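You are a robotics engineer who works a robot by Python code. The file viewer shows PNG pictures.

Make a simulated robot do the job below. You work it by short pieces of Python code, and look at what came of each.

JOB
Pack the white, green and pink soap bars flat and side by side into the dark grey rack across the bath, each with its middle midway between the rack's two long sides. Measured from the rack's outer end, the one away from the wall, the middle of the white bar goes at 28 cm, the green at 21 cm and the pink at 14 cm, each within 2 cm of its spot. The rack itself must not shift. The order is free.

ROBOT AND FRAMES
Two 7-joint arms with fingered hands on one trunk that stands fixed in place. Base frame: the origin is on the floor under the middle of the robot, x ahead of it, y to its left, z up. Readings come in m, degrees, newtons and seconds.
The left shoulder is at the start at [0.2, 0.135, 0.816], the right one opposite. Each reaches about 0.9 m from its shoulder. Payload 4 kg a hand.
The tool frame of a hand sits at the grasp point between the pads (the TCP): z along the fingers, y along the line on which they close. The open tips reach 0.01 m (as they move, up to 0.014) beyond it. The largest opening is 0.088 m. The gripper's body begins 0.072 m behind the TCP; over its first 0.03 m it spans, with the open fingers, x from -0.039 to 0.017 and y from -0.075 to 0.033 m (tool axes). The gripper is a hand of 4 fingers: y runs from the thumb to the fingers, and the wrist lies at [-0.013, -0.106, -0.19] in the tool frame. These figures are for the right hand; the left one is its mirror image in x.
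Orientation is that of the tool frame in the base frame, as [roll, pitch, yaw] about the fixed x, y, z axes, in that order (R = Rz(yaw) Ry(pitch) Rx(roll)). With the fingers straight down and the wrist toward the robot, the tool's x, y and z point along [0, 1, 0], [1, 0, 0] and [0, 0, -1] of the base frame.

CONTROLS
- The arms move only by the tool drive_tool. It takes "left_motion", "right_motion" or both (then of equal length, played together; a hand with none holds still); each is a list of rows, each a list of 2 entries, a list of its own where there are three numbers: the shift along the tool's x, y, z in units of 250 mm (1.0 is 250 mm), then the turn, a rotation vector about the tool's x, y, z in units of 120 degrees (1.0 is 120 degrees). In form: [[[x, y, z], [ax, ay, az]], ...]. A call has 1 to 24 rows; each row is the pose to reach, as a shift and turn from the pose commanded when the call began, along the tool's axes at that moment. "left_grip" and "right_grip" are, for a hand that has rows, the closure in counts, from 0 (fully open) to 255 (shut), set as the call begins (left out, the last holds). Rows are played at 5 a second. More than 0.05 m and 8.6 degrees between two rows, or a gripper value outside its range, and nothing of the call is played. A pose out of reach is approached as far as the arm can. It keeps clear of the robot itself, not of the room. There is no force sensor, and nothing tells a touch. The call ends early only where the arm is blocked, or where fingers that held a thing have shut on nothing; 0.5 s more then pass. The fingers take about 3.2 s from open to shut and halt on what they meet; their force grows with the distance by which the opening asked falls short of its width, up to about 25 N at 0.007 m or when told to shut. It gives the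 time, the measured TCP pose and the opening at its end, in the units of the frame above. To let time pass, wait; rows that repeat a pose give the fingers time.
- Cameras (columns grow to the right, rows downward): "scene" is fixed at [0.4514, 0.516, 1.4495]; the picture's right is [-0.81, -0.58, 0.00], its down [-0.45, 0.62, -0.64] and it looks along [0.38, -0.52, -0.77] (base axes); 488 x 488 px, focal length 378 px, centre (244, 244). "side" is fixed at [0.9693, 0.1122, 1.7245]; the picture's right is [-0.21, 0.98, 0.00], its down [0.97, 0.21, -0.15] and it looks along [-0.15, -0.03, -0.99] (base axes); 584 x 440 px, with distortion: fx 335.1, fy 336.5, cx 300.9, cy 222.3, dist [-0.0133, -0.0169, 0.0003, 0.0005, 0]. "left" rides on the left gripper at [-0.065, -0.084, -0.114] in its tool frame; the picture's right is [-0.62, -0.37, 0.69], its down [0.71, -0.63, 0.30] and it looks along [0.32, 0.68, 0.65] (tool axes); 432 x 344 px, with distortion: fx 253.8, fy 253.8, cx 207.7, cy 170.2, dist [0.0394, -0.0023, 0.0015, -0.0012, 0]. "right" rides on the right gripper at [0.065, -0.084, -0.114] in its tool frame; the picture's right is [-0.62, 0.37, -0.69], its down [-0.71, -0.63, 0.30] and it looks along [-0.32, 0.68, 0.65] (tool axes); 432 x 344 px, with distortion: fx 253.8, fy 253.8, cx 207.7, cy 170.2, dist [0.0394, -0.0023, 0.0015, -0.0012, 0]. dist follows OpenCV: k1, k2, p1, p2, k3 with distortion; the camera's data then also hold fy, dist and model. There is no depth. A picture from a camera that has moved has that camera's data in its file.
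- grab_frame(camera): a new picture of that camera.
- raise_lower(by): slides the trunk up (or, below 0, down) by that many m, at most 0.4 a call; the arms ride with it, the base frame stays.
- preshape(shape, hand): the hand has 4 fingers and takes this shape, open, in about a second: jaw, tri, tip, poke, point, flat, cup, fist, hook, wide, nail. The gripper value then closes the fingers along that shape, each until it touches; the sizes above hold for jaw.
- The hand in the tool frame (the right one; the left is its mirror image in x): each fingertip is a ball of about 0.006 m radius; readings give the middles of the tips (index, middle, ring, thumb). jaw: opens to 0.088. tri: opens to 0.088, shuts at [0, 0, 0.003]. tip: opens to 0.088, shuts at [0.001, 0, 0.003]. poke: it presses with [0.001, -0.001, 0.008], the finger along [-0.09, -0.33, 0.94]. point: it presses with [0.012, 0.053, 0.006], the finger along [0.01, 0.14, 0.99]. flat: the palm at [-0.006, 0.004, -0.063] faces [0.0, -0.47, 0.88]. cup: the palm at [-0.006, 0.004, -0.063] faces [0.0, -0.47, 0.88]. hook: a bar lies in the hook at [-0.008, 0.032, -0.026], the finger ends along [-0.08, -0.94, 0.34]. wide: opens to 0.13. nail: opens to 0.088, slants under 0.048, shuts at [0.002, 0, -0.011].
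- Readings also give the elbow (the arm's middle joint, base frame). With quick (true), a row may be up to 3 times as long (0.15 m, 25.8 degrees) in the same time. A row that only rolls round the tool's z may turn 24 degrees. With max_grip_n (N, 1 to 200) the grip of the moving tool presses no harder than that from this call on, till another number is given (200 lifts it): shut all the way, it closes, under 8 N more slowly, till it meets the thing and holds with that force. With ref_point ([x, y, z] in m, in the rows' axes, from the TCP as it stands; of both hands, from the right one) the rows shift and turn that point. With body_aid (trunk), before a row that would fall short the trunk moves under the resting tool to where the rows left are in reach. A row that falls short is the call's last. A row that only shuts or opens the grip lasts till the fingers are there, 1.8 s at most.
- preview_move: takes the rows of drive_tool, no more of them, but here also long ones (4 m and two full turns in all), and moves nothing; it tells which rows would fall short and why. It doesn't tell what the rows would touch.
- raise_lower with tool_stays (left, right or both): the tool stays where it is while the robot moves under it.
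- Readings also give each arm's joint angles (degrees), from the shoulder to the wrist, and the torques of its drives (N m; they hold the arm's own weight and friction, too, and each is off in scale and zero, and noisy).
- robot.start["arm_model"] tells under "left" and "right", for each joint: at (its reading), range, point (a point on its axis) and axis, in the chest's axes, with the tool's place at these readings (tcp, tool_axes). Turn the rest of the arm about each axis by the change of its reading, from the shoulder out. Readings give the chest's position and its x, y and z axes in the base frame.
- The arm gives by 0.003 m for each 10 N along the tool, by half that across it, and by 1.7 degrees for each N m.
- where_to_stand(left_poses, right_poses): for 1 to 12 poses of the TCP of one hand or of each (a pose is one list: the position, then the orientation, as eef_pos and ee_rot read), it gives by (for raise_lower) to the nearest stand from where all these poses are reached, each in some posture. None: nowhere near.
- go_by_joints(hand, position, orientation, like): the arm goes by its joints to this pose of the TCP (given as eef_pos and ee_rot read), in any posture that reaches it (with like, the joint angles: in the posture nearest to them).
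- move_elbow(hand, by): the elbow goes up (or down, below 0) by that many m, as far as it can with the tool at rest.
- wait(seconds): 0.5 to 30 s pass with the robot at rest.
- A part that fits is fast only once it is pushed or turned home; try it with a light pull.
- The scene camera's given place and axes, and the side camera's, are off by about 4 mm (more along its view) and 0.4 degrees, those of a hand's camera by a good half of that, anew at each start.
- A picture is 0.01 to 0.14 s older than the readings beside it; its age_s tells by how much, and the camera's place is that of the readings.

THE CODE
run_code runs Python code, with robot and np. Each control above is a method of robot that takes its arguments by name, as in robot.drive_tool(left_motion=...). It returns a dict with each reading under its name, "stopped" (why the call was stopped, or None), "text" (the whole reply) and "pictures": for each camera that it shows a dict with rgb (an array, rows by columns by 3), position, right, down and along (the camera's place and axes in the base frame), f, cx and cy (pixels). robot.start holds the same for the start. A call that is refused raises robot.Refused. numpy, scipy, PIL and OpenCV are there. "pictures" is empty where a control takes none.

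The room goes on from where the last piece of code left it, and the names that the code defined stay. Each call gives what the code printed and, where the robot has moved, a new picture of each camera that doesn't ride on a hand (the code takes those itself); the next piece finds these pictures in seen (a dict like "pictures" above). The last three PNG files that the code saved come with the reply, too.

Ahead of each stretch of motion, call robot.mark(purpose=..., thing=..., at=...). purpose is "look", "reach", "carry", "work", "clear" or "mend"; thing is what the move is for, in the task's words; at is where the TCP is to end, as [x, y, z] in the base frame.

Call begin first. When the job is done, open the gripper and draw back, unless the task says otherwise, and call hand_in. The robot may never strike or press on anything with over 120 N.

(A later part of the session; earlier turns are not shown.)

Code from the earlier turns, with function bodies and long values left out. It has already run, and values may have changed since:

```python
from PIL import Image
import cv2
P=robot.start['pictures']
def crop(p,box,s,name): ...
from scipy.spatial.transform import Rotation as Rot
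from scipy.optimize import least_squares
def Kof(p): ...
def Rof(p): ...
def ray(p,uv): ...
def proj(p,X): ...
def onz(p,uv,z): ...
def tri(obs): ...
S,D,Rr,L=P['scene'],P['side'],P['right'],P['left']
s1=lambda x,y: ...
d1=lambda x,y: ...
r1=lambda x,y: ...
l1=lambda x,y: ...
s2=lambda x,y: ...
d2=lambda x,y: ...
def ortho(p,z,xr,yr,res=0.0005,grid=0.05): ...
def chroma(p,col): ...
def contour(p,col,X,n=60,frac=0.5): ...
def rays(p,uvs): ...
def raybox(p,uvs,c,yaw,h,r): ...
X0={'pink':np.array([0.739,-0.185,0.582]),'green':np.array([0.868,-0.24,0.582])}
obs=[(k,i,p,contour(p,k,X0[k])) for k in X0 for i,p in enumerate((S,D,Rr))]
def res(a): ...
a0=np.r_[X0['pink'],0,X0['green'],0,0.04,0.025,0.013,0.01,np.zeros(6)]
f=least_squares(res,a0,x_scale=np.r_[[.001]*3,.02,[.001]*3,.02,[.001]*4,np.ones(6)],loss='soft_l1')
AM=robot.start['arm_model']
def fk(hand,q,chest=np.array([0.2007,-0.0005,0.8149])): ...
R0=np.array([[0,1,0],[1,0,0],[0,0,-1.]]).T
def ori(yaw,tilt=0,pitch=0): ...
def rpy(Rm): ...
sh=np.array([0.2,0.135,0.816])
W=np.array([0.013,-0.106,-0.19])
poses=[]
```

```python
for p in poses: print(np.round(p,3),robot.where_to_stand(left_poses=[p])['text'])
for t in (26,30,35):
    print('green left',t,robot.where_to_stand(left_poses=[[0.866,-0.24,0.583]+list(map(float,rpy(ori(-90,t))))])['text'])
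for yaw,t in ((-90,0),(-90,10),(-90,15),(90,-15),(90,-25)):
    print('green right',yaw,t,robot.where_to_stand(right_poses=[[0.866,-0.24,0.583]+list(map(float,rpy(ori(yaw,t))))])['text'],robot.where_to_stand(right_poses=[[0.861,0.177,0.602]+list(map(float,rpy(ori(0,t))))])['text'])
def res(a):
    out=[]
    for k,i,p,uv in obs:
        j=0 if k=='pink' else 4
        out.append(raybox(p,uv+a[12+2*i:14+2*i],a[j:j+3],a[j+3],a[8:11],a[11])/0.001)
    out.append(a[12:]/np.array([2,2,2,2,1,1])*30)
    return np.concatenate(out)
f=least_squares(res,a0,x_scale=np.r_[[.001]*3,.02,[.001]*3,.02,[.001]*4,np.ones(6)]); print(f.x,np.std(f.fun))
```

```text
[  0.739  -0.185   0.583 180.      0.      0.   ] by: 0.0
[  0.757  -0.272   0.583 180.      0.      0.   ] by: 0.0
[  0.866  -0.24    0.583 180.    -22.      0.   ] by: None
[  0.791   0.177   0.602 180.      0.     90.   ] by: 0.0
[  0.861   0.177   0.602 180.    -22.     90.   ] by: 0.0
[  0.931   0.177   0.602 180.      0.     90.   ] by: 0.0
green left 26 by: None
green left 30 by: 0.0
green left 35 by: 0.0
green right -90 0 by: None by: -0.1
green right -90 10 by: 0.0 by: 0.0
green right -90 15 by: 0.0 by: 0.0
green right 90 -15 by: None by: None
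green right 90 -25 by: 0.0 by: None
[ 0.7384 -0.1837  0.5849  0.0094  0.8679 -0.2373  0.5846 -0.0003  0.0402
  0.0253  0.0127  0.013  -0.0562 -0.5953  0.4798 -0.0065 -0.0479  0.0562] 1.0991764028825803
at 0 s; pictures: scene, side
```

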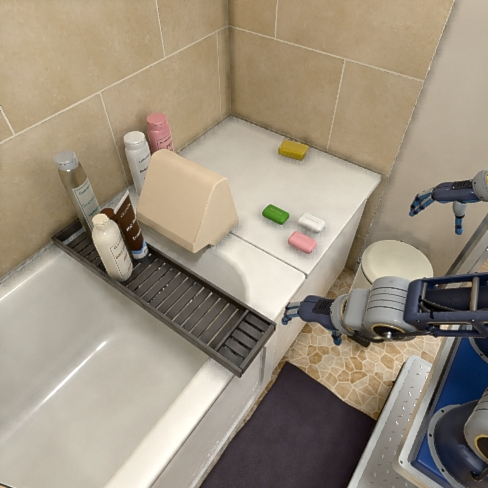

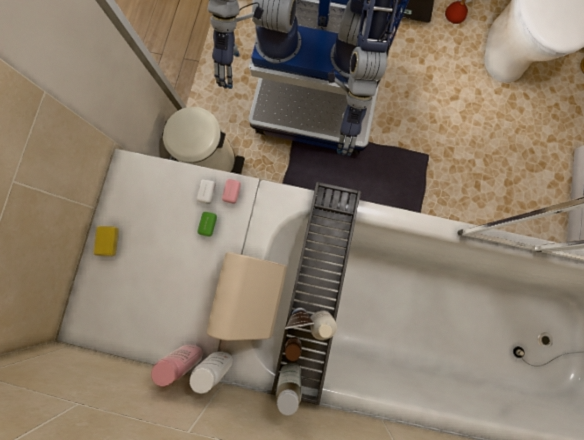

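```python
from scipy.spatial.transform import Slerp
st=robot.start
cmd={h:[np.array(st[h+'_eef_pos'],float),Rot.from_euler('xyz',st[h+'_ee_rot'],degrees=True).as_matrix()] for h in ('left','right')}
def torows(hand,path):
    p0,Rm=cmd[hand]
    return [[(Rm.T@(np.array(p)-p0)/0.25).tolist(),(Rot.from_matrix(Rm.T@Q).as_rotvec(degrees=True)/120).tolist()] for p,Q in path]
def prev(hand,path):
    return robot.preview_move(**{hand+'_motion':torows(hand,path)})['text']
print(prev('left',[([0.739,-0.184,0.66],ori(-90)),([0.739,-0.184,0.585],ori(-90)),([0.739,-0.184,0.66],ori(-90)),([0.791,0.177,0.66],ori(0)),([0.791,0.177,0.60],ori(0))]))
for t in (15,20,24,28):
    print(t,prev('left',[([0.791,0.177,0.66],ori(0)),([0.84,-0.238,0.65],ori(-90,t)),([0.866,-0.238,0.585],ori(-90,t))]))
print(prev('left',[([0.86,0.177,0.66],ori(0,24)),([0.757,-0.27,0.66],ori(-90)),([0.757,-0.27,0.585],ori(-90)),([0.931,0.177,0.66],ori(0)),([0.931,0.177,0.60],ori(0))]))
```

```text
every row is in reach
left fingertips at the last pose, as now bent (base frame): [[0.838, 0.172, 0.599], [0.839, 0.186, 0.598], [0.839, 0.2, 0.601], [0.739, 0.177, 0.6]]
15 every row is in reach
left fingertips at the last pose, as now bent (base frame): [[0.859, -0.286, 0.582], [0.873, -0.287, 0.584], [0.886, -0.288, 0.591], [0.864, -0.187, 0.584]]
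20 every row is in reach
left fingertips at the last pose, as now bent (base frame): [[0.86, -0.286, 0.581], [0.873, -0.287, 0.585], [0.885, -0.288, 0.593], [0.864, -0.187, 0.584]]
24 every row is in reach
left fingertips at the last pose, as now bent (base frame): [[0.86, -0.286, 0.581], [0.873, -0.287, 0.586], [0.885, -0.288, 0.594], [0.864, -0.187, 0.584]]
28 every row is in reach
left fingertips at the last pose, as now bent (base frame): [[0.86, -0.286, 0.581], [0.873, -0.287, 0.586], [0.884, -0.288, 0.596], [0.864, -0.187, 0.584]]
every row is in reach
left fingertips at the last pose, as now bent (base frame): [[0.978, 0.172, 0.599], [0.979, 0.186, 0.598], [0.979, 0.2, 0.601], [0.879, 0.177, 0.6]]
at 0 s; pictures: scene, side
```

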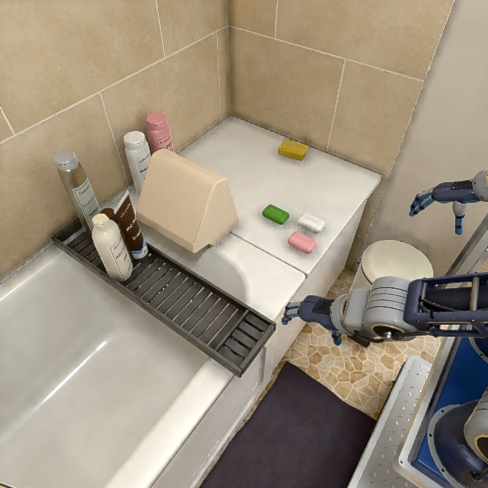

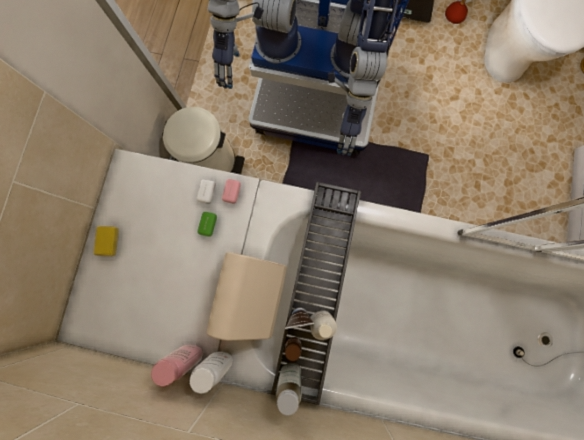

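```python
def sstep(u): u=np.clip(u,0,1); return u*u*(3-2*u)
def bez(ps,u):
    ps=[np.array(p,float) for p in ps]
    while len(ps)>1: ps=[a*(1-u)+b*u for a,b in zip(ps[:-1],ps[1:])]
    return ps[0]
def plan(hand,ctrl,R1,u0=0,u1=1,vmax=0.04,wmax=7.8,ramp=0.25,nmin=3):
    p0,Ra=cmd[hand]; us=np.linspace(0,1,400)
    Ps=np.array([bez([p0]+list(ctrl),u) for u in us])
    rv=Rot.from_matrix(Ra.T@R1).as_rotvec(); ang=np.degrees(np.linalg.norm(rv))
    fr=np.clip((us-u0)/(u1-u0),0,1)
    if u0>0 or u1<1: fr=0.5*fr+0.5*sstep(fr)
    cost=np.r_[0,np.cumsum(np.maximum(np.linalg.norm(np.diff(Ps,axis=0),axis=1)/vmax,np.diff(fr)*ang/wmax))]
    n=max(nmin,int(np.ceil(cost[-1]/(1-ramp))))
    tt=np.linspace(0,1,1001); vel=np.minimum(1,np.minimum(tt,1-tt)/ramp); s=np.cumsum(vel); s/=s[-1]
    out=[]
    for k in range(1,n+1):
        u=np.interp(np.interp(k/n,tt,s)*cost[-1],cost,us)
        out.append((bez([p0]+list(ctrl),u),Ra@Rot.from_rotvec(rv*np.interp(u,us,fr)).as_matrix()))
    return out
log=[]
def go(hand,path,grip=None,**kw):
    a={hand+'_motion':torows(hand,path)}
    if grip is not None: a[hand+'_grip']=int(grip)
    r=robot.drive_tool(**a,**kw)
    cmd[hand]=[np.array(path[-1][0],float),path[-1][1]]
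    log.append((cmd[hand][0].copy(),np.array(r[hand+'_eef_pos'])))
    print('rows',len(path),'stopped',r['stopped'],'t',r['t'],'cmd',cmd[hand][0],rpy(cmd[hand][1]).round(1))
    for k in ('eef_pos','ee_rot','opening','fingertips','joint angles','joint torques','elbow'): print('  ',k,r[hand+'_'+k])
    print('   chest',r['chest position'],'pics',list(r['pictures']))
    return r
cnt=lambda w:int(round(255*(1-w/0.088)))
robot.mark(purpose='reach',thing='pink soap bar',at=[0.738,-0.184,0.584])
r=robot.preshape(shape='tri',hand='left'); print(r['text'])
cmd['left']=[np.array([0.5458,0.1535,0.7889]),R0.copy()]
path=plan('left',[[0.70,-0.02,0.76],[0.738,-0.184,0.70],[0.738,-0.184,0.645]],ori(-90))
r=go('left',path,grip=cnt(0.072))
L1=robot.grab_frame(camera='left')['pictures']['left']; R1=robot.grab_frame(camera='right')['pictures']['right']; rd1=r
crop(L1,(0,0,432,344),3,'a.png'); crop(R1,(0,0,432,344),3,'b.png')
```

```text
t: 0.9
left_eef_pos: [0.5456, 0.1528, 0.7894]
left_ee_rot: [-179.9, 0.1, 90.0]
left_opening: 0.0863
left_shape: tri
left_fingertips: [[-0.0068, 0.0495, 0.0028], [0.0069, 0.0494, 0.003], [0.0214, -0.0055, -0.0421], [0.0003, -0.0502, 0.0011]]
left_joint angles: [-9.1, -8.0, -15.0, 142.5, 12.2, 8.7, -18.0]
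left_joint torques: [-0.49, -4.3, 0.28, -5.39, 0.12, -0.45, 0.08]
left_elbow: [0.1873, 0.1471, 1.1793]
right_eef_pos: [0.4465, -0.1996, 0.8454]
right_ee_rot: [-179.9, 0.0, 90.0]
right_opening: 0.0877
right_shape: jaw
right_fingertips: [[0.0053, 0.0488, 0.0027], [-0.0093, 0.0498, 0.0035], [-0.0228, 0.0502, -0.0011], [0.0006, -0.0495, 0.0004]]
right_joint angles: [3.4, -30.6, -16.2, 146.0, 7.7, 28.7, -25.7]
right_joint torques: [-0.2, 1.14, 0.82, -5.91, 0.18, -0.48, 0.01]
right_elbow: [0.0447, -0.1342, 1.1438]
trunk travel left (down, up): [-0.271, 0.499]
chest position: [0.2007, -0.0011, 0.8149]
chest axes: [[1.0, 0.0, -0.0009], [0.0, 1.0, 0.0], [0.0009, 0.0, 1.0]]
rows 18 stopped None t 5.6 cmd [ 0.738 -0.184  0.645] [180.   0.   0.]
   eef_pos [0.7383, -0.1837, 0.6459]
   ee_rot [179.9, 0.2, 0.2]
   opening 0.0729
   fingertips [[-0.0073, 0.0408, 0.0039], [0.0067, 0.042, 0.0039], [0.0208, -0.0062, -0.0465], [0.0004, -0.0432, 0.0033]]
   joint angles [-19.9, 53.7, 2.2, 73.5, 46.1, 48.3, -99.0]
   joint torques [-0.43, -19.37, 0.77, -5.2, 0.47, 0.04, 0.07]
   elbow [0.494, 0.0251, 0.9989]
   chest [0.201, -0.0013, 0.8147] pics []
at 6 s; pictures: scene, side, a.png, b.png
```

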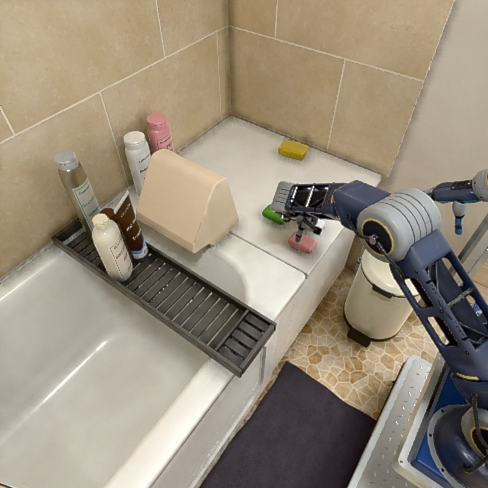

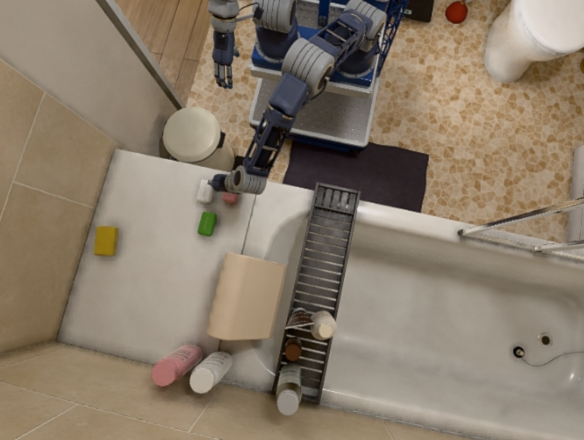

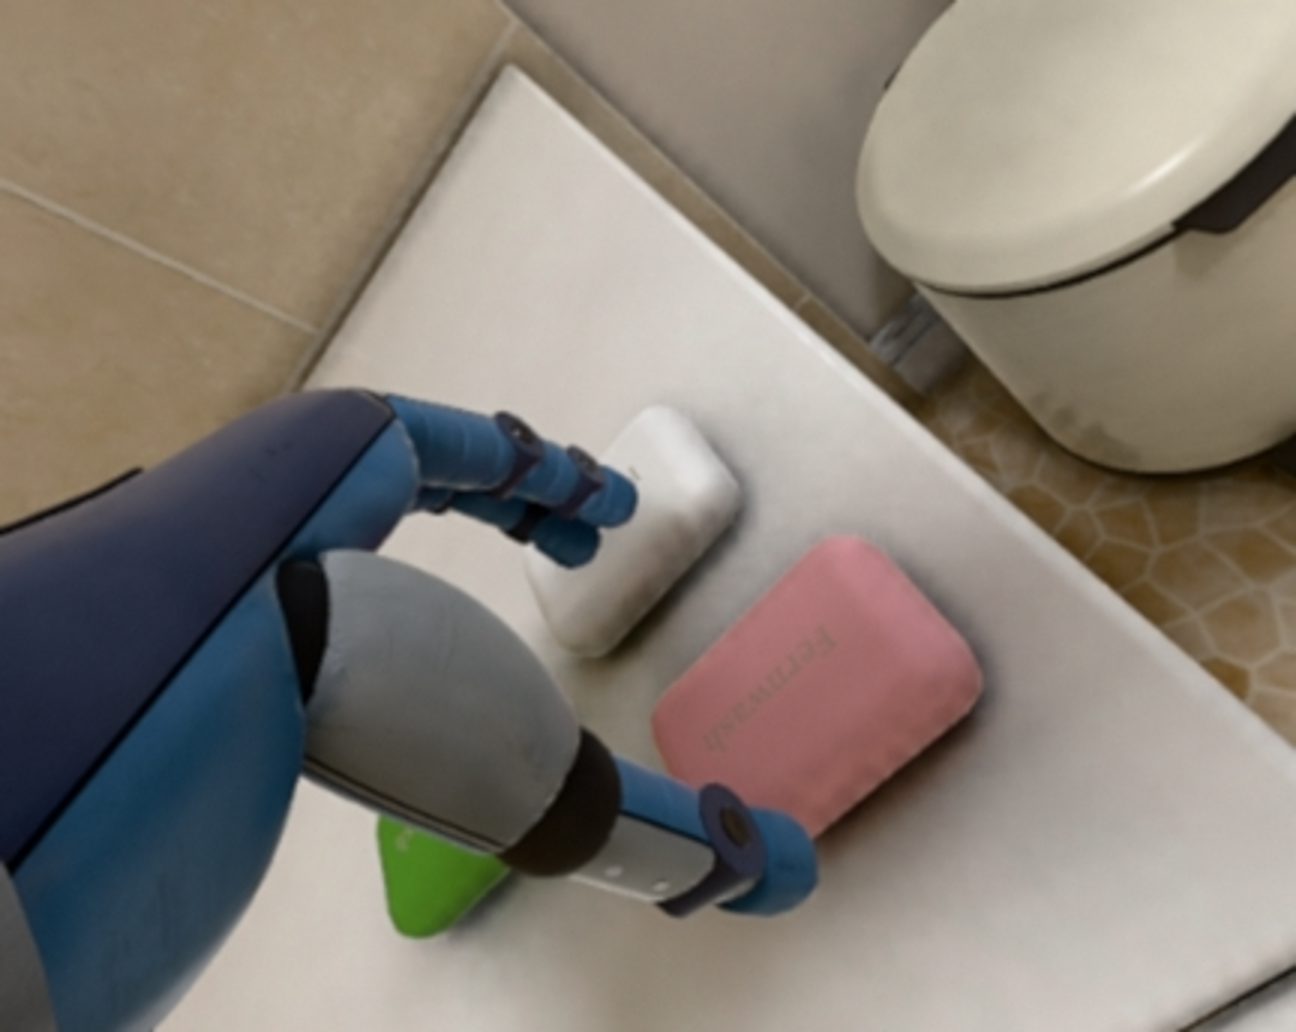

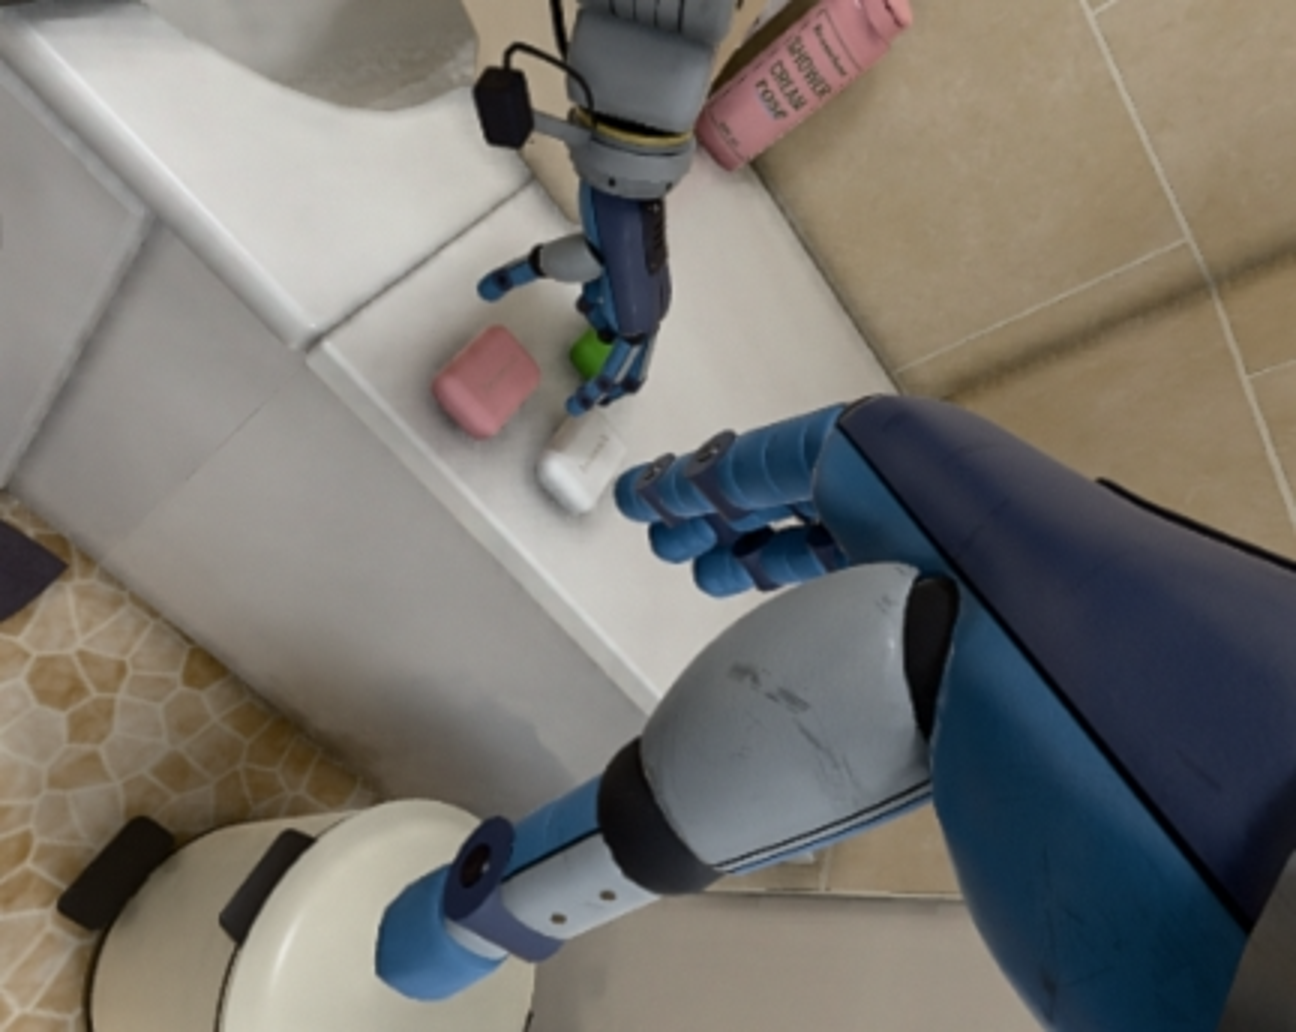

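```python
def pose(r,hand='left'): return np.array(r[hand+'_eef_pos']),Rot.from_euler('xyz',r[hand+'_ee_rot'],degrees=True).as_matrix()
def tips(r,hand='left'):
    p,Q=pose(r,hand); return p+np.array(r[hand+'_fingertips'])@Q.T
def overlay(p,box,s,name,balls=[],pts=[],uvs=[]):
    im=Image.fromarray(p['rgb']).crop(box); im=np.array(im.resize((im.width*s,im.height*s),Image.BICUBIC))
    for X in balls:
        uv=(proj(p,X)[0]-box[:2])*s; rad=0.006*p['f']/((X-p['position'])@p['along'])*s
        cv2.circle(im,tuple(int(x) for x in uv),int(rad),(255,255,0),1)
    for X in pts:
        uv=(proj(p,X)[0]-box[:2])*s; cv2.circle(im,tuple(int(x) for x in uv),1,(255,0,0),-1)
    for uv in uvs:
        uv=(uv-box[:2])*s; cv2.circle(im,tuple(int(x) for x in uv),2,(0,255,0),-1)
    if name: Image.fromarray(im).save(name)
    return im
print('pink text',tri([s1(566,533),d1(556,303),(Rr,(130+36.6,90+34.8)),(L1,(771/3,687/3))]))
print('pink text L,R',tri([(Rr,(130+36.6,90+34.8)),(L1,(771/3,687/3))]))
print('deck far corner',tri([(S,(382,175)),(D,(116,148.5)),(L1,(509/3,62/3))]))
cl=contour(L1,'pink',[0.738,-0.184,0.59],n=90)
cl=cl[~((cl[:,0]<823/3)&(cl[:,1]>760/3))]
obs2=obs+[('pink',3,L1,cl)]
def res(a):
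    out=[]
    for k,i,p,uv in obs2:
        j=0 if k=='pink' else 4
        out.append(raybox(p,uv+a[12+2*i:14+2*i],a[j:j+3],a[j+3],a[8:11],min(a[11],a[10]))/0.001)
    out.append(a[12:]/np.array([2.5,2.5,2,2,1.3,1.3,3,3])*10)
    return np.concatenate(out)
f=least_squares(res,np.r_[a0,0,0],x_scale=np.r_[[.001]*3,.02,[.001]*3,.02,[.001]*4,np.ones(8)]); print(f.x,np.std(f.fun))
overlay(L1,(110,110,350,330),5,'a.png',balls=tips(rd1),uvs=cl)
overlay(R1,(130,60,260,210),7,'b.png',balls=list(tips(rd1))+list(tips(rd1,'right')))
S1=seen['scene'];D1=seen['side']
Image.fromarray(np.hstack([overlay(S1,(265,190,335,260),10,None,balls=tips(rd1)),overlay(D1,(190,155,260,225),10,None,balls=tips(rd1))])).save('c.png')
```

```text
pink text (array([ 0.74  , -0.1853,  0.5973]), [array([-0.2, -0.9]), array([0.1, 0.2]), array([0.8, 0. ]), array([ 5.9, -0.2])])
pink text L,R (array([ 0.7427, -0.1864,  0.5958]), [array([1.4, 0.1]), array([3.6, 1.3])])
deck far corner (array([ 0.672 , -0.6347,  0.5759]), [array([-0.4, -1.4]), array([0.4, 0.3]), array([ 2.4, -0.8])])
[ 0.7406 -0.1846  0.5869  0.0073  0.8697 -0.2381  0.5866 -0.0001  0.0397
  0.0252  0.0128  0.0122 -0.4804 -1.634   0.0962  0.3404  0.843  -0.2174
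  2.6927 -0.1302] 1.1381773517869418
at 6 s; pictures: a.png, b.png, c.png
```

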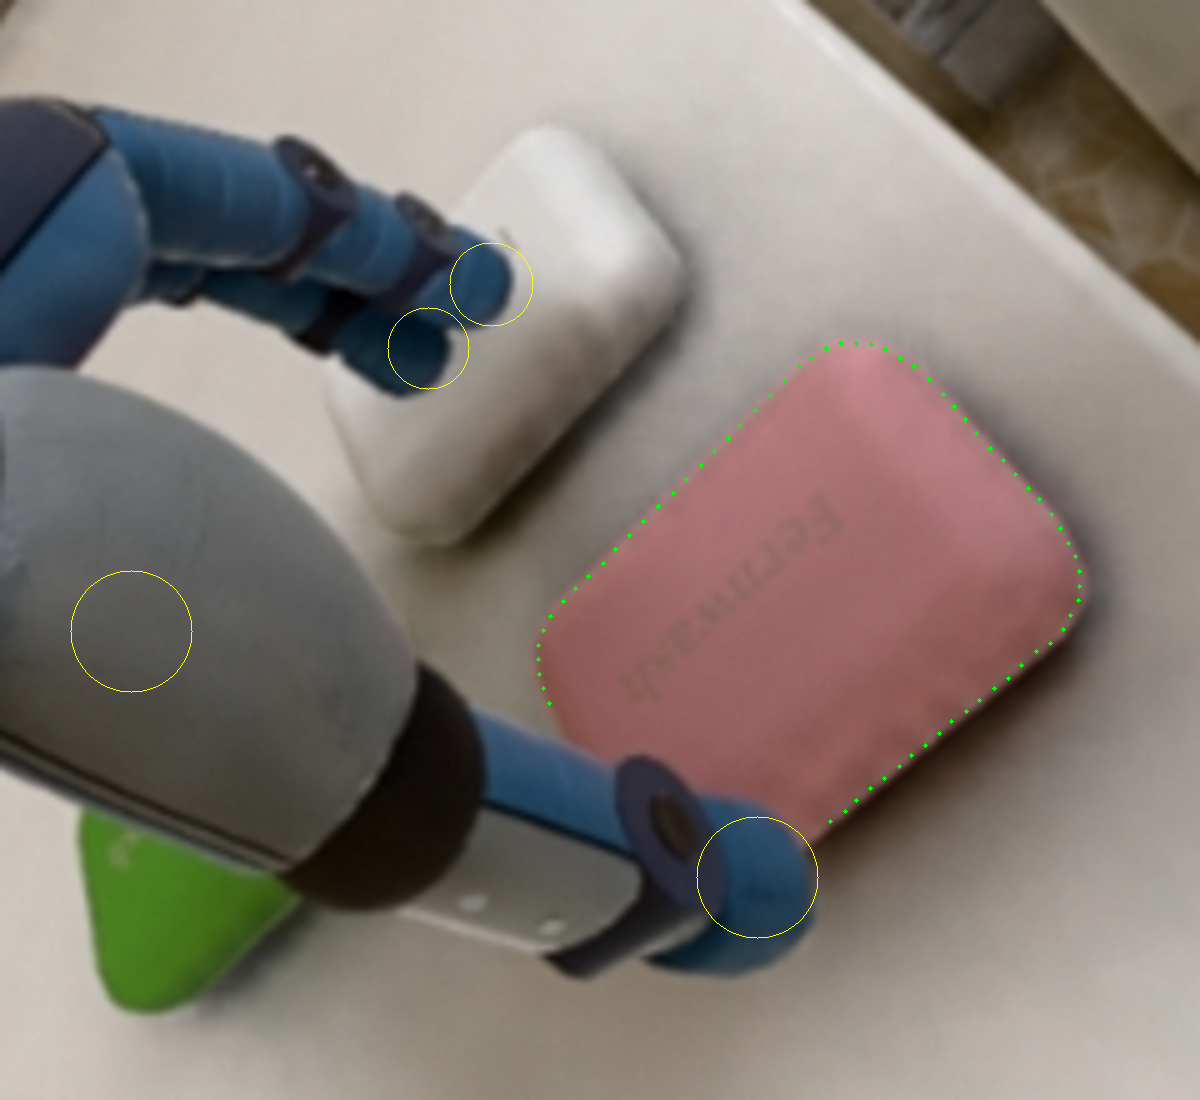

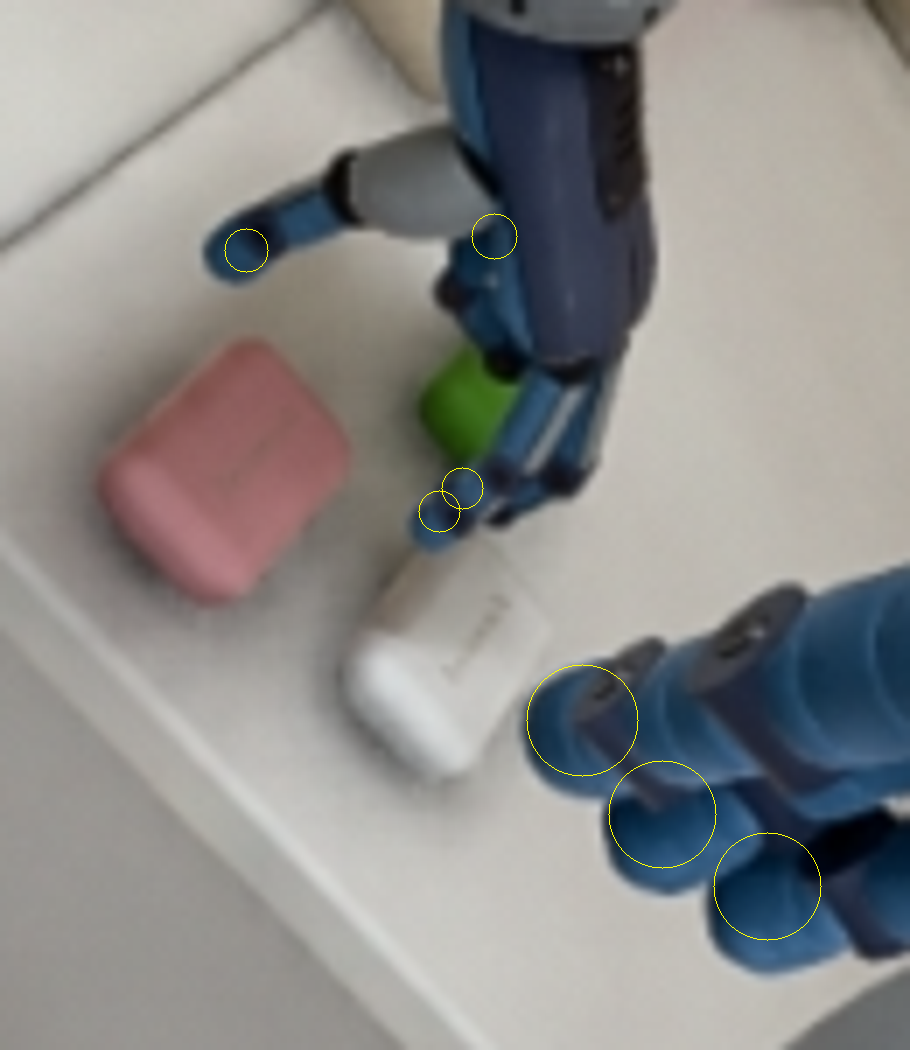

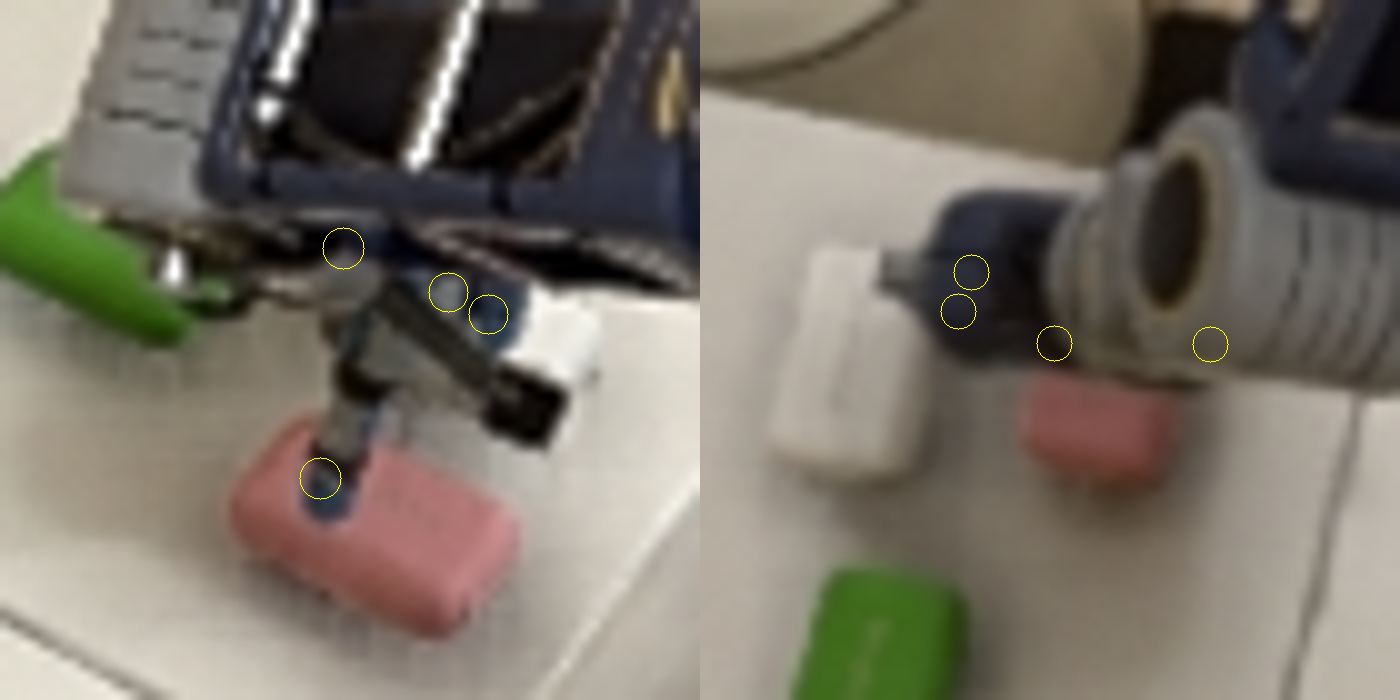

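```python
def fixL(p):
    q=dict(p); q['position']=p['position']+0.0031*p['right']-0.0003*p['down']; return q
def fixpx(p,du,dv):
    q=dict(p); q['cx']=p['cx']-du; q['cy']=p['cy']-dv; return q
obs2=obs+[('pink',3,fixL(L1),cl)]
pri=np.array([-0.6,-2,0,0,1.1,-1.1,0,0])
def res(a):
    out=[]
    for k,i,p,uv in obs2:
        j=0 if k=='pink' else 4
        out.append(raybox(p,uv+a[12+2*i:14+2*i],a[j:j+3],a[j+3],a[8:11],min(a[11],a[10]))/0.001)
    out.append((a[12:]-pri)/np.array([1,1,2,2,1,1,1.5,1.5])*10)
    return np.concatenate(out)
f=least_squares(res,np.r_[a0,0,0],x_scale=np.r_[[.001]*3,.02,[.001]*3,.02,[.001]*4,np.ones(8)]); print(f.x,np.std(f.fun))
Sc,Dc,Rc=fixpx(S,*f.x[12:14]),fixpx(D,*f.x[14:16]),fixpx(Rr,*f.x[16:18]); off=f.x[12:].copy()
print('pink text',tri([(Sc,s1(566,533)[1]),(Dc,d1(556,303)[1]),(Rc,(130+36.6,90+34.8)),(fixL(L1),(110+735/5,110+603/5))]))
print('white text',tri([(Sc,s1(648,361)[1]),(Dc,d1(299,302)[1]),(Rc,(130+68.2,90+61.2))]))
print('green text',tri([(Sc,s1(325,282)[1]),(Dc,d1(311,633)[1]),(Rc,(130+77.1,90+25.0))]))
print('deck corner',tri([(Sc,s1(607,848)[1]),(Dc,d1(840,187)[1]),(Rc,r1(322,347)[1])]))
g=least_squares(lambda a:raybox(fixL(L1),cl,a[:3],a[3],[0.04,0.025,0.013],a[4])/0.001,[0.74,-0.185,0.586,0,0.011],x_scale=[.001,.001,.001,.02,.001]);print(g.x,np.std(g.fun))
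```

```text
[ 0.7398 -0.183   0.5897  0.0051  0.8688 -0.2363  0.5899 -0.0008  0.0399
  0.0252  0.0126  2.8912 -0.5088 -1.9355  0.3981  0.0611  1.2076 -1.2341
  0.135  -0.075 ] 0.8224967414358799
pink text (array([ 0.7403, -0.1838,  0.6012]), [array([0.1, 0.5]), array([-0.1,  0. ]), array([ 0.3, -0.2]), array([-0.7, -0.3])])
white text (array([ 0.7584, -0.2703,  0.6019]), [array([-0. , -0.2]), array([-0., -0.]), array([-0.3,  0. ])])
green text (array([ 0.8691, -0.2374,  0.6014]), [array([0.1, 0.1]), array([-0.1,  0. ]), array([ 0. , -0.1])])
deck corner (array([ 0.6727, -0.1023,  0.5708]), [array([0.6, 0.4]), array([0. , 0.3]), array([ 0.7, -0.3])])
[ 0.7412 -0.1838  0.5877  0.0025  0.0107] 0.219138110486373
at 6 s; pictures: none, as the robot has not moved
```

```python
robot.mark(purpose='reach',thing='pink soap bar',at=[0.7405,-0.184,0.591])
r=go('left',plan('left',[[0.7403,-0.1845,0.5903]],ori(-90),vmax=0.018))
r=go('left',[tuple(cmd['left'])],grip=255,max_grip_n=12)
L2=robot.grab_frame(camera='left')['pictures']['left']; R2=robot.grab_frame(camera='right')['pictures']['right']; rd2=r
crop(L2,(0,0,432,344),3,'a.png'); crop(R2,(110,70,240,200),7,'b.png')
```

```text
rows 5 stopped None t 7.0 cmd [ 0.7403 -0.1845  0.5903] [180.   0.   0.]
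   eef_pos [0.7407, -0.1833, 0.5905]
   ee_rot [-180.0, 0.3, 0.2]
   opening 0.0729
   fingertips [[-0.0073, 0.0408, 0.0039], [0.0067, 0.042, 0.0039], [0.0208, -0.0062, -0.0465], [0.0004, -0.0432, 0.0033]]
   joint angles [-19.6, 59.6, 2.6, 72.3, 48.7, 45.0, -103.6]
   joint torques [-0.38, -20.1, 0.99, -5.28, 0.43, 0.11, 0.02]
   elbow [0.5115, 0.0231, 0.9694]
   chest [0.2011, -0.0013, 0.8147] pics []
rows 1 stopped None t 8.9 cmd [ 0.7403 -0.1845  0.5903] [180.   0.   0.]
   eef_pos [0.7406, -0.1834, 0.5907]
   ee_rot [179.9, 0.3, 0.2]
   opening 0.046
   fingertips [[-0.0073, 0.0288, 0.0038], [0.0078, 0.0293, 0.003], [0.0203, -0.0067, -0.0504], [0.0, -0.0305, 0.0031]]
   joint angles [-19.6, 59.6, 2.6, 72.3, 48.7, 45.0, -103.6]
   joint torques [-0.68, -20.36, 0.92, -5.27, 0.45, 0.22, 0.13]
   elbow [0.5115, 0.0231, 0.9694]
   chest [0.2011, -0.0013, 0.8147] pics []
at 9 s; pictures: scene, side, a.png, b.png
```

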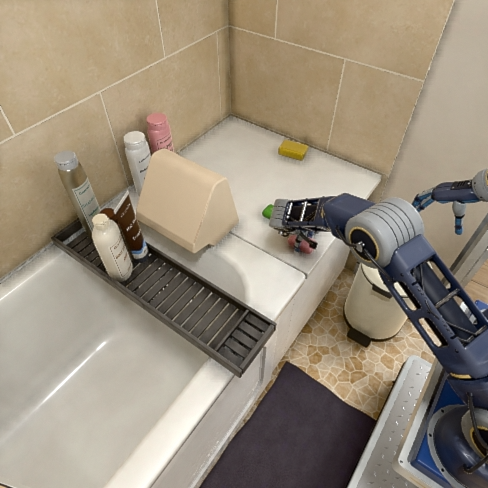

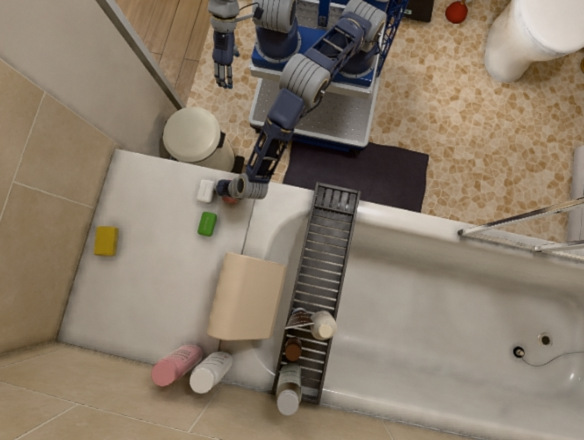

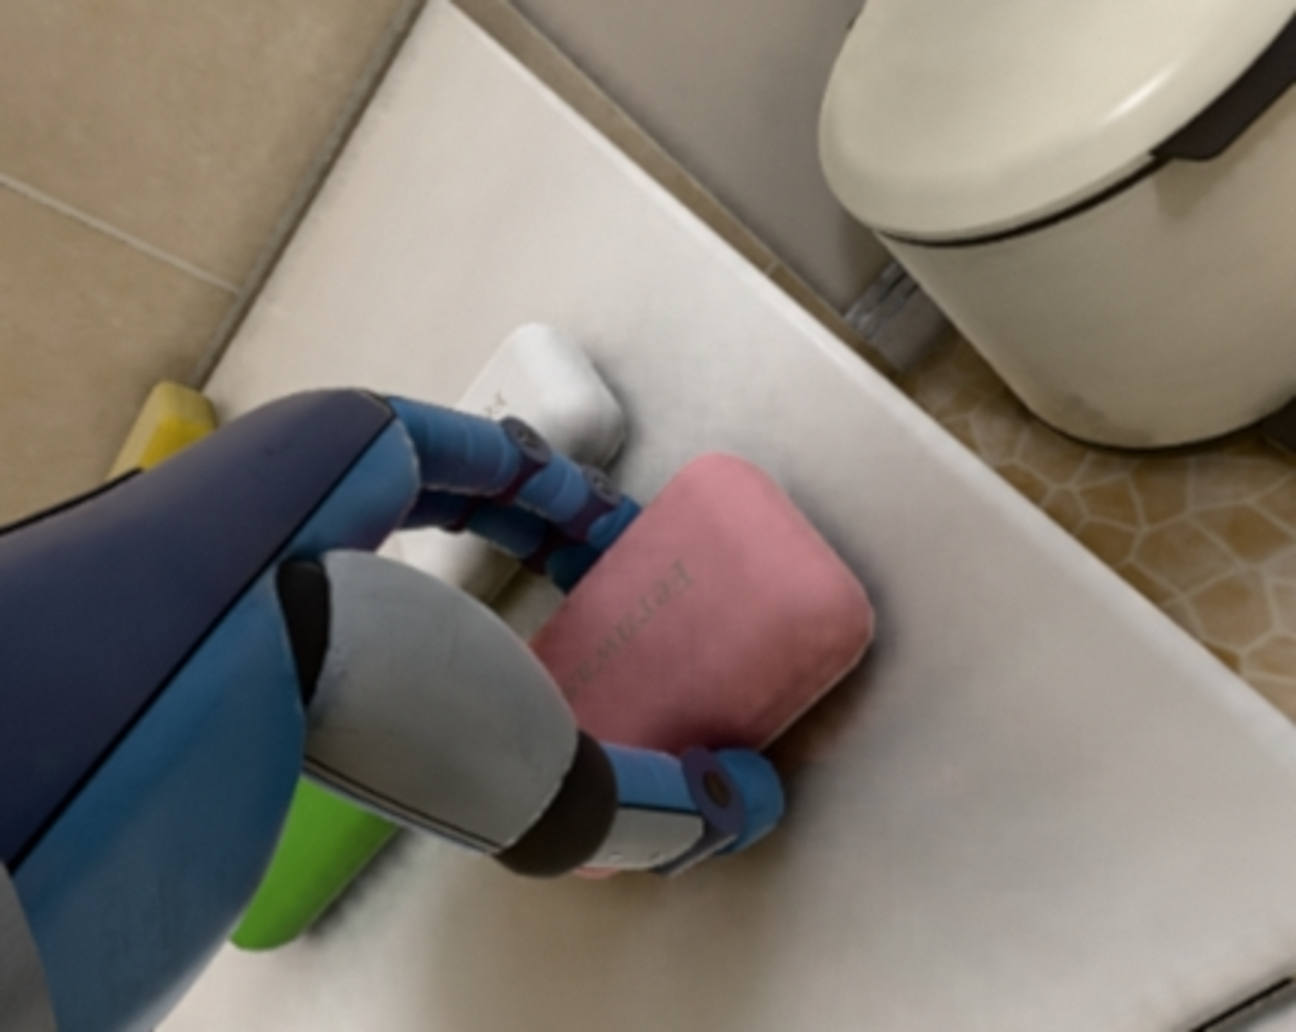

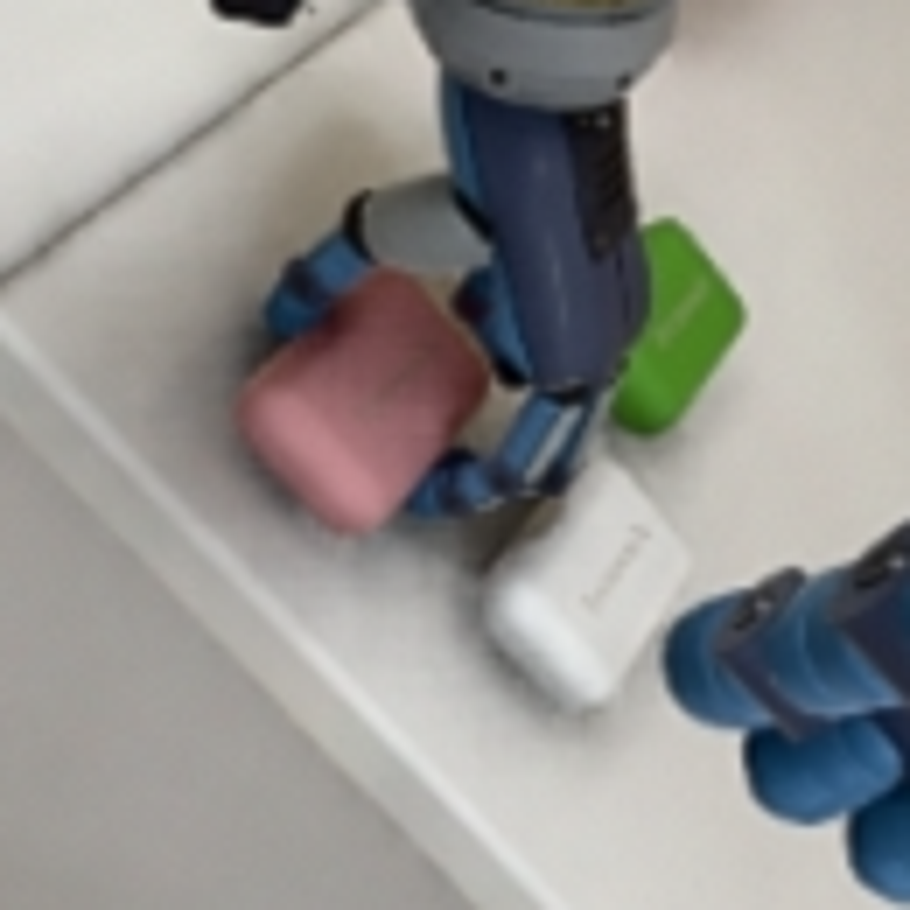

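```python
robot.mark(purpose='carry',thing='pink soap bar',at=[0.789,0.176,0.605])
path=plan('left',[[0.7403,-0.1845,0.69],[0.745,-0.15,0.70],[0.789,0.14,0.70],[0.789,0.176,0.65]],ori(0),u0=0.08,u1=1,vmax=0.035)
print(len(path)); print(np.array([p for p,_ in path]))
r=go('left',path)
L3=robot.grab_frame(camera='left')['pictures']['left']; rd3=r
crop(L3,(0,0,432,344),3,'a.png')
```

```text
18
[[ 0.7403 -0.1845  0.5942]
 [ 0.7404 -0.1841  0.6058]
 [ 0.7407 -0.1817  0.6248]
 [ 0.742  -0.1727  0.6475]
 [ 0.7444 -0.1559  0.6644]
 [ 0.7476 -0.1342  0.6751]
 [ 0.7514 -0.1085  0.6821]
 [ 0.7556 -0.0794  0.6865]
 [ 0.7603 -0.0471  0.6887]
 [ 0.7652 -0.013   0.6892]
 [ 0.77    0.0211  0.688 ]
 [ 0.7747  0.0551  0.6854]
 [ 0.7793  0.0891  0.6811]
 [ 0.7835  0.1217  0.6749]
 [ 0.7866  0.1472  0.6676]
 [ 0.7883  0.1645  0.6597]
 [ 0.7889  0.1736  0.6529]
 [ 0.789   0.176   0.65  ]]
rows 18 stopped None t 13.0 cmd [0.789 0.176 0.65 ] [180.   0.  90.]
   eef_pos [0.7884, 0.1765, 0.6516]
   ee_rot [-179.9, -0.2, 90.0]
   opening 0.0457
   fingertips [[-0.0073, 0.0288, 0.0038], [0.0073, 0.0274, 0.0035], [0.0214, -0.0042, -0.055], [0.0, -0.0305, 0.0031]]
   joint angles [0.2, 39.7, -8.4, 102.3, 81.6, 8.4, -83.8]
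   joint torques [0.14, -16.36, -0.57, -5.44, 0.26, -0.16, 0.04]
   elbow [0.458, 0.1428, 1.0705]
   chest [0.2004, 0.0002, 0.8151] pics []
at 13 s; pictures: scene, side, a.png
```

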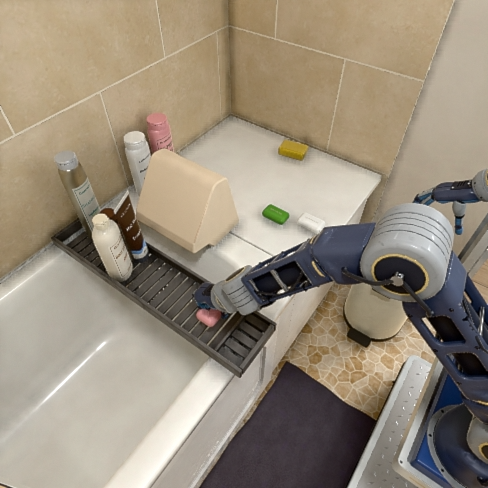

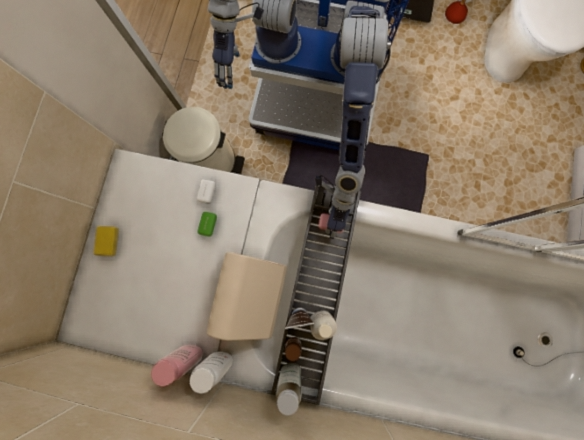

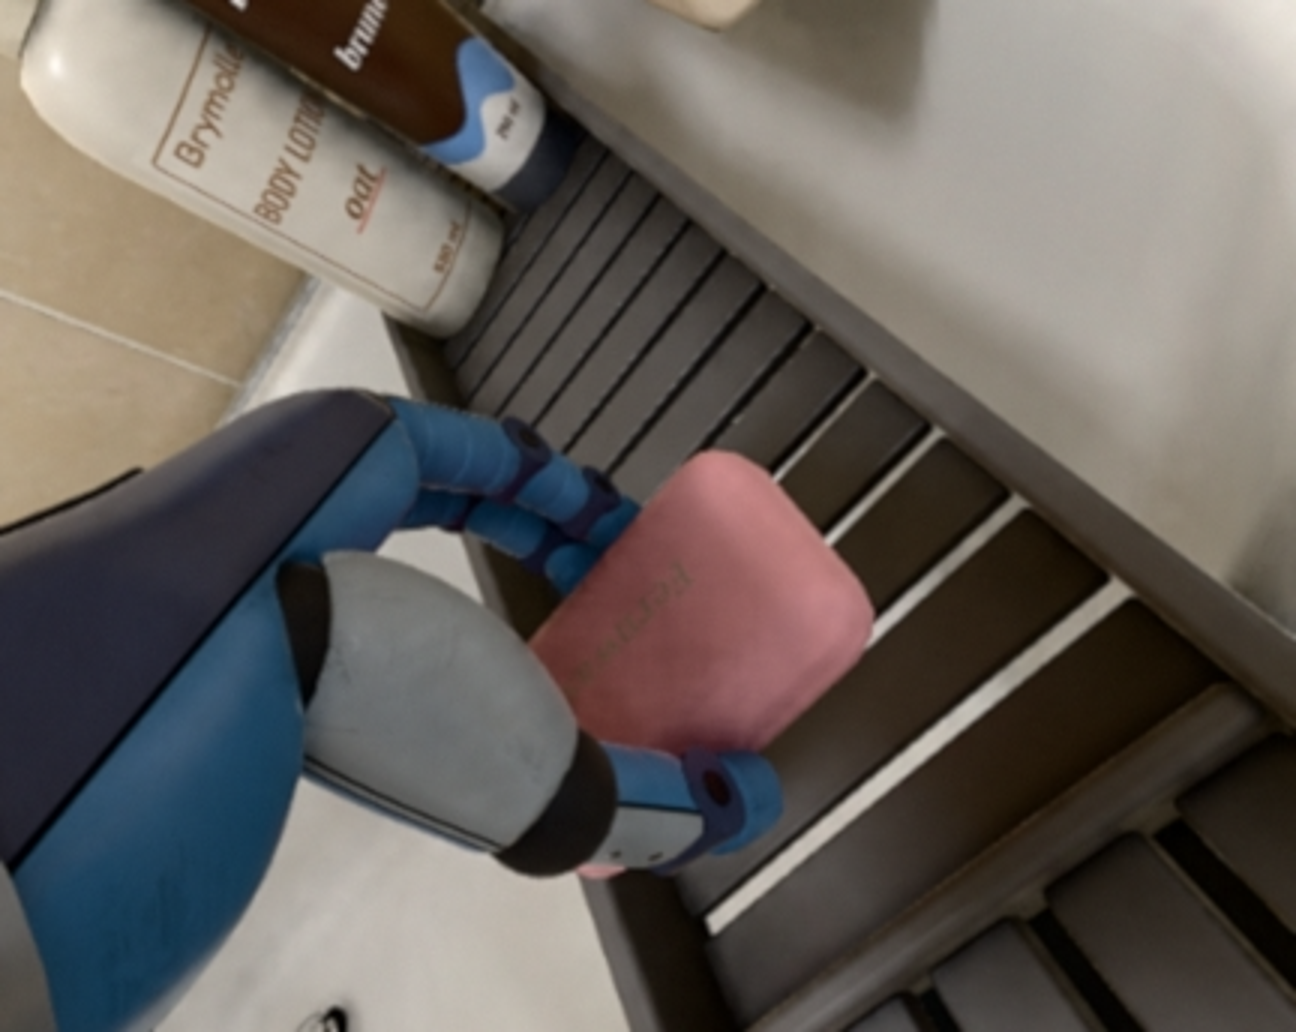

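```python
Lc,L3c=fixL(L),fixL(L3)
def bright(im,g=1.6): return np.clip(im.astype(float)*g,0,255).astype(np.uint8)
Image.fromarray(bright(np.hstack([ortho(p,0.586,(0.63,1.10),(0.09,0.27)) for p in (Dc,Sc,Lc,L3c)]))).save('a.png')
Image.fromarray(bright(np.hstack([ortho(p,0.612,(0.63,1.10),(0.09,0.27)) for p in (Dc,Sc,Lc,L3c)]))).save('b.png')
g3=[(1118,590),(1014,500),(933,428),(868,371),(811,324),(762,285),(724,251),(690,221),(658,194),(633,172),(608,153)]
for z in (0.580,0.583,0.586,0.589):
    xs=np.array([onz(L3c,(u/3,v/3),z)[0] for u,v in g3]); print(z,xs,np.polyfit(np.arange(11),xs,1))
def prof(p,z,y0,y1,xs):
    ys=np.linspace(y0,y1,30); X,Y=np.meshgrid(xs,ys,indexing='ij')
    uv=proj(p,np.c_[X.ravel(),Y.ravel(),np.full(X.size,z)]).reshape(X.shape+(2,)).astype(np.float32)-0.5
    return cv2.remap(p['rgb'].astype(np.float32).mean(2),uv[...,0],uv[...,1],cv2.INTER_LINEAR).mean(1)
from scipy.signal import find_peaks
xs=np.arange(0.755,1.07,0.0002)
for nm,p,sg in (('D',Dc,1),('S',Sc,1),('L',Lc,-1)):
    for z in (0.583,0.586):
        pk=find_peaks(sg*prof(p,z,0.13,0.21,xs),distance=100,prominence=3)[0]; print(nm,z,xs[pk])
```

```text
0.58 [0.7665 0.7966 0.8267 0.8562 0.8865 0.917  0.946  0.9755 1.0068 1.0349
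 1.0646] [0.0298 0.767 ]
0.583 [0.7655 0.7951 0.8247 0.8537 0.8835 0.9136 0.942  0.9711 1.0019 1.0295
 1.0587] [0.0293 0.7659]
0.586 [0.7645 0.7936 0.8227 0.8513 0.8806 0.9101 0.9381 0.9667 0.9969 1.0241
 1.0528] [0.0289 0.7649]
0.589 [0.7635 0.7921 0.8207 0.8488 0.8776 0.9066 0.9342 0.9623 0.992  1.0187
 1.047 ] [0.0284 0.7639]
D 0.583 [0.7946 0.8234 0.8524 0.8812 0.91   0.9388 0.9678 0.9966 1.0256 1.0546]
D 0.586 [0.795  0.8238 0.8526 0.8814 0.9104 0.9388 0.9678 0.9966 1.0254 1.0544]
S 0.583 [0.7644 0.793  0.8218 0.8508 0.8796 0.9084 0.9374 0.9656 0.9946 1.0236
 1.0524]
S 0.586 [0.7632 0.792  0.8206 0.8494 0.8782 0.907  0.9356 0.964  0.9928 1.0216
 1.0504]
L 0.583 [0.767  0.7956 0.8248 0.854  0.8832 0.9126 0.942  0.9714 1.0014 1.0308
 1.0616]
L 0.586 [0.764  0.7922 0.8212 0.8502 0.8794 0.9084 0.9372 0.967  0.996  1.0256
 1.0562]
at 13 s; pictures: a.png, b.png
```

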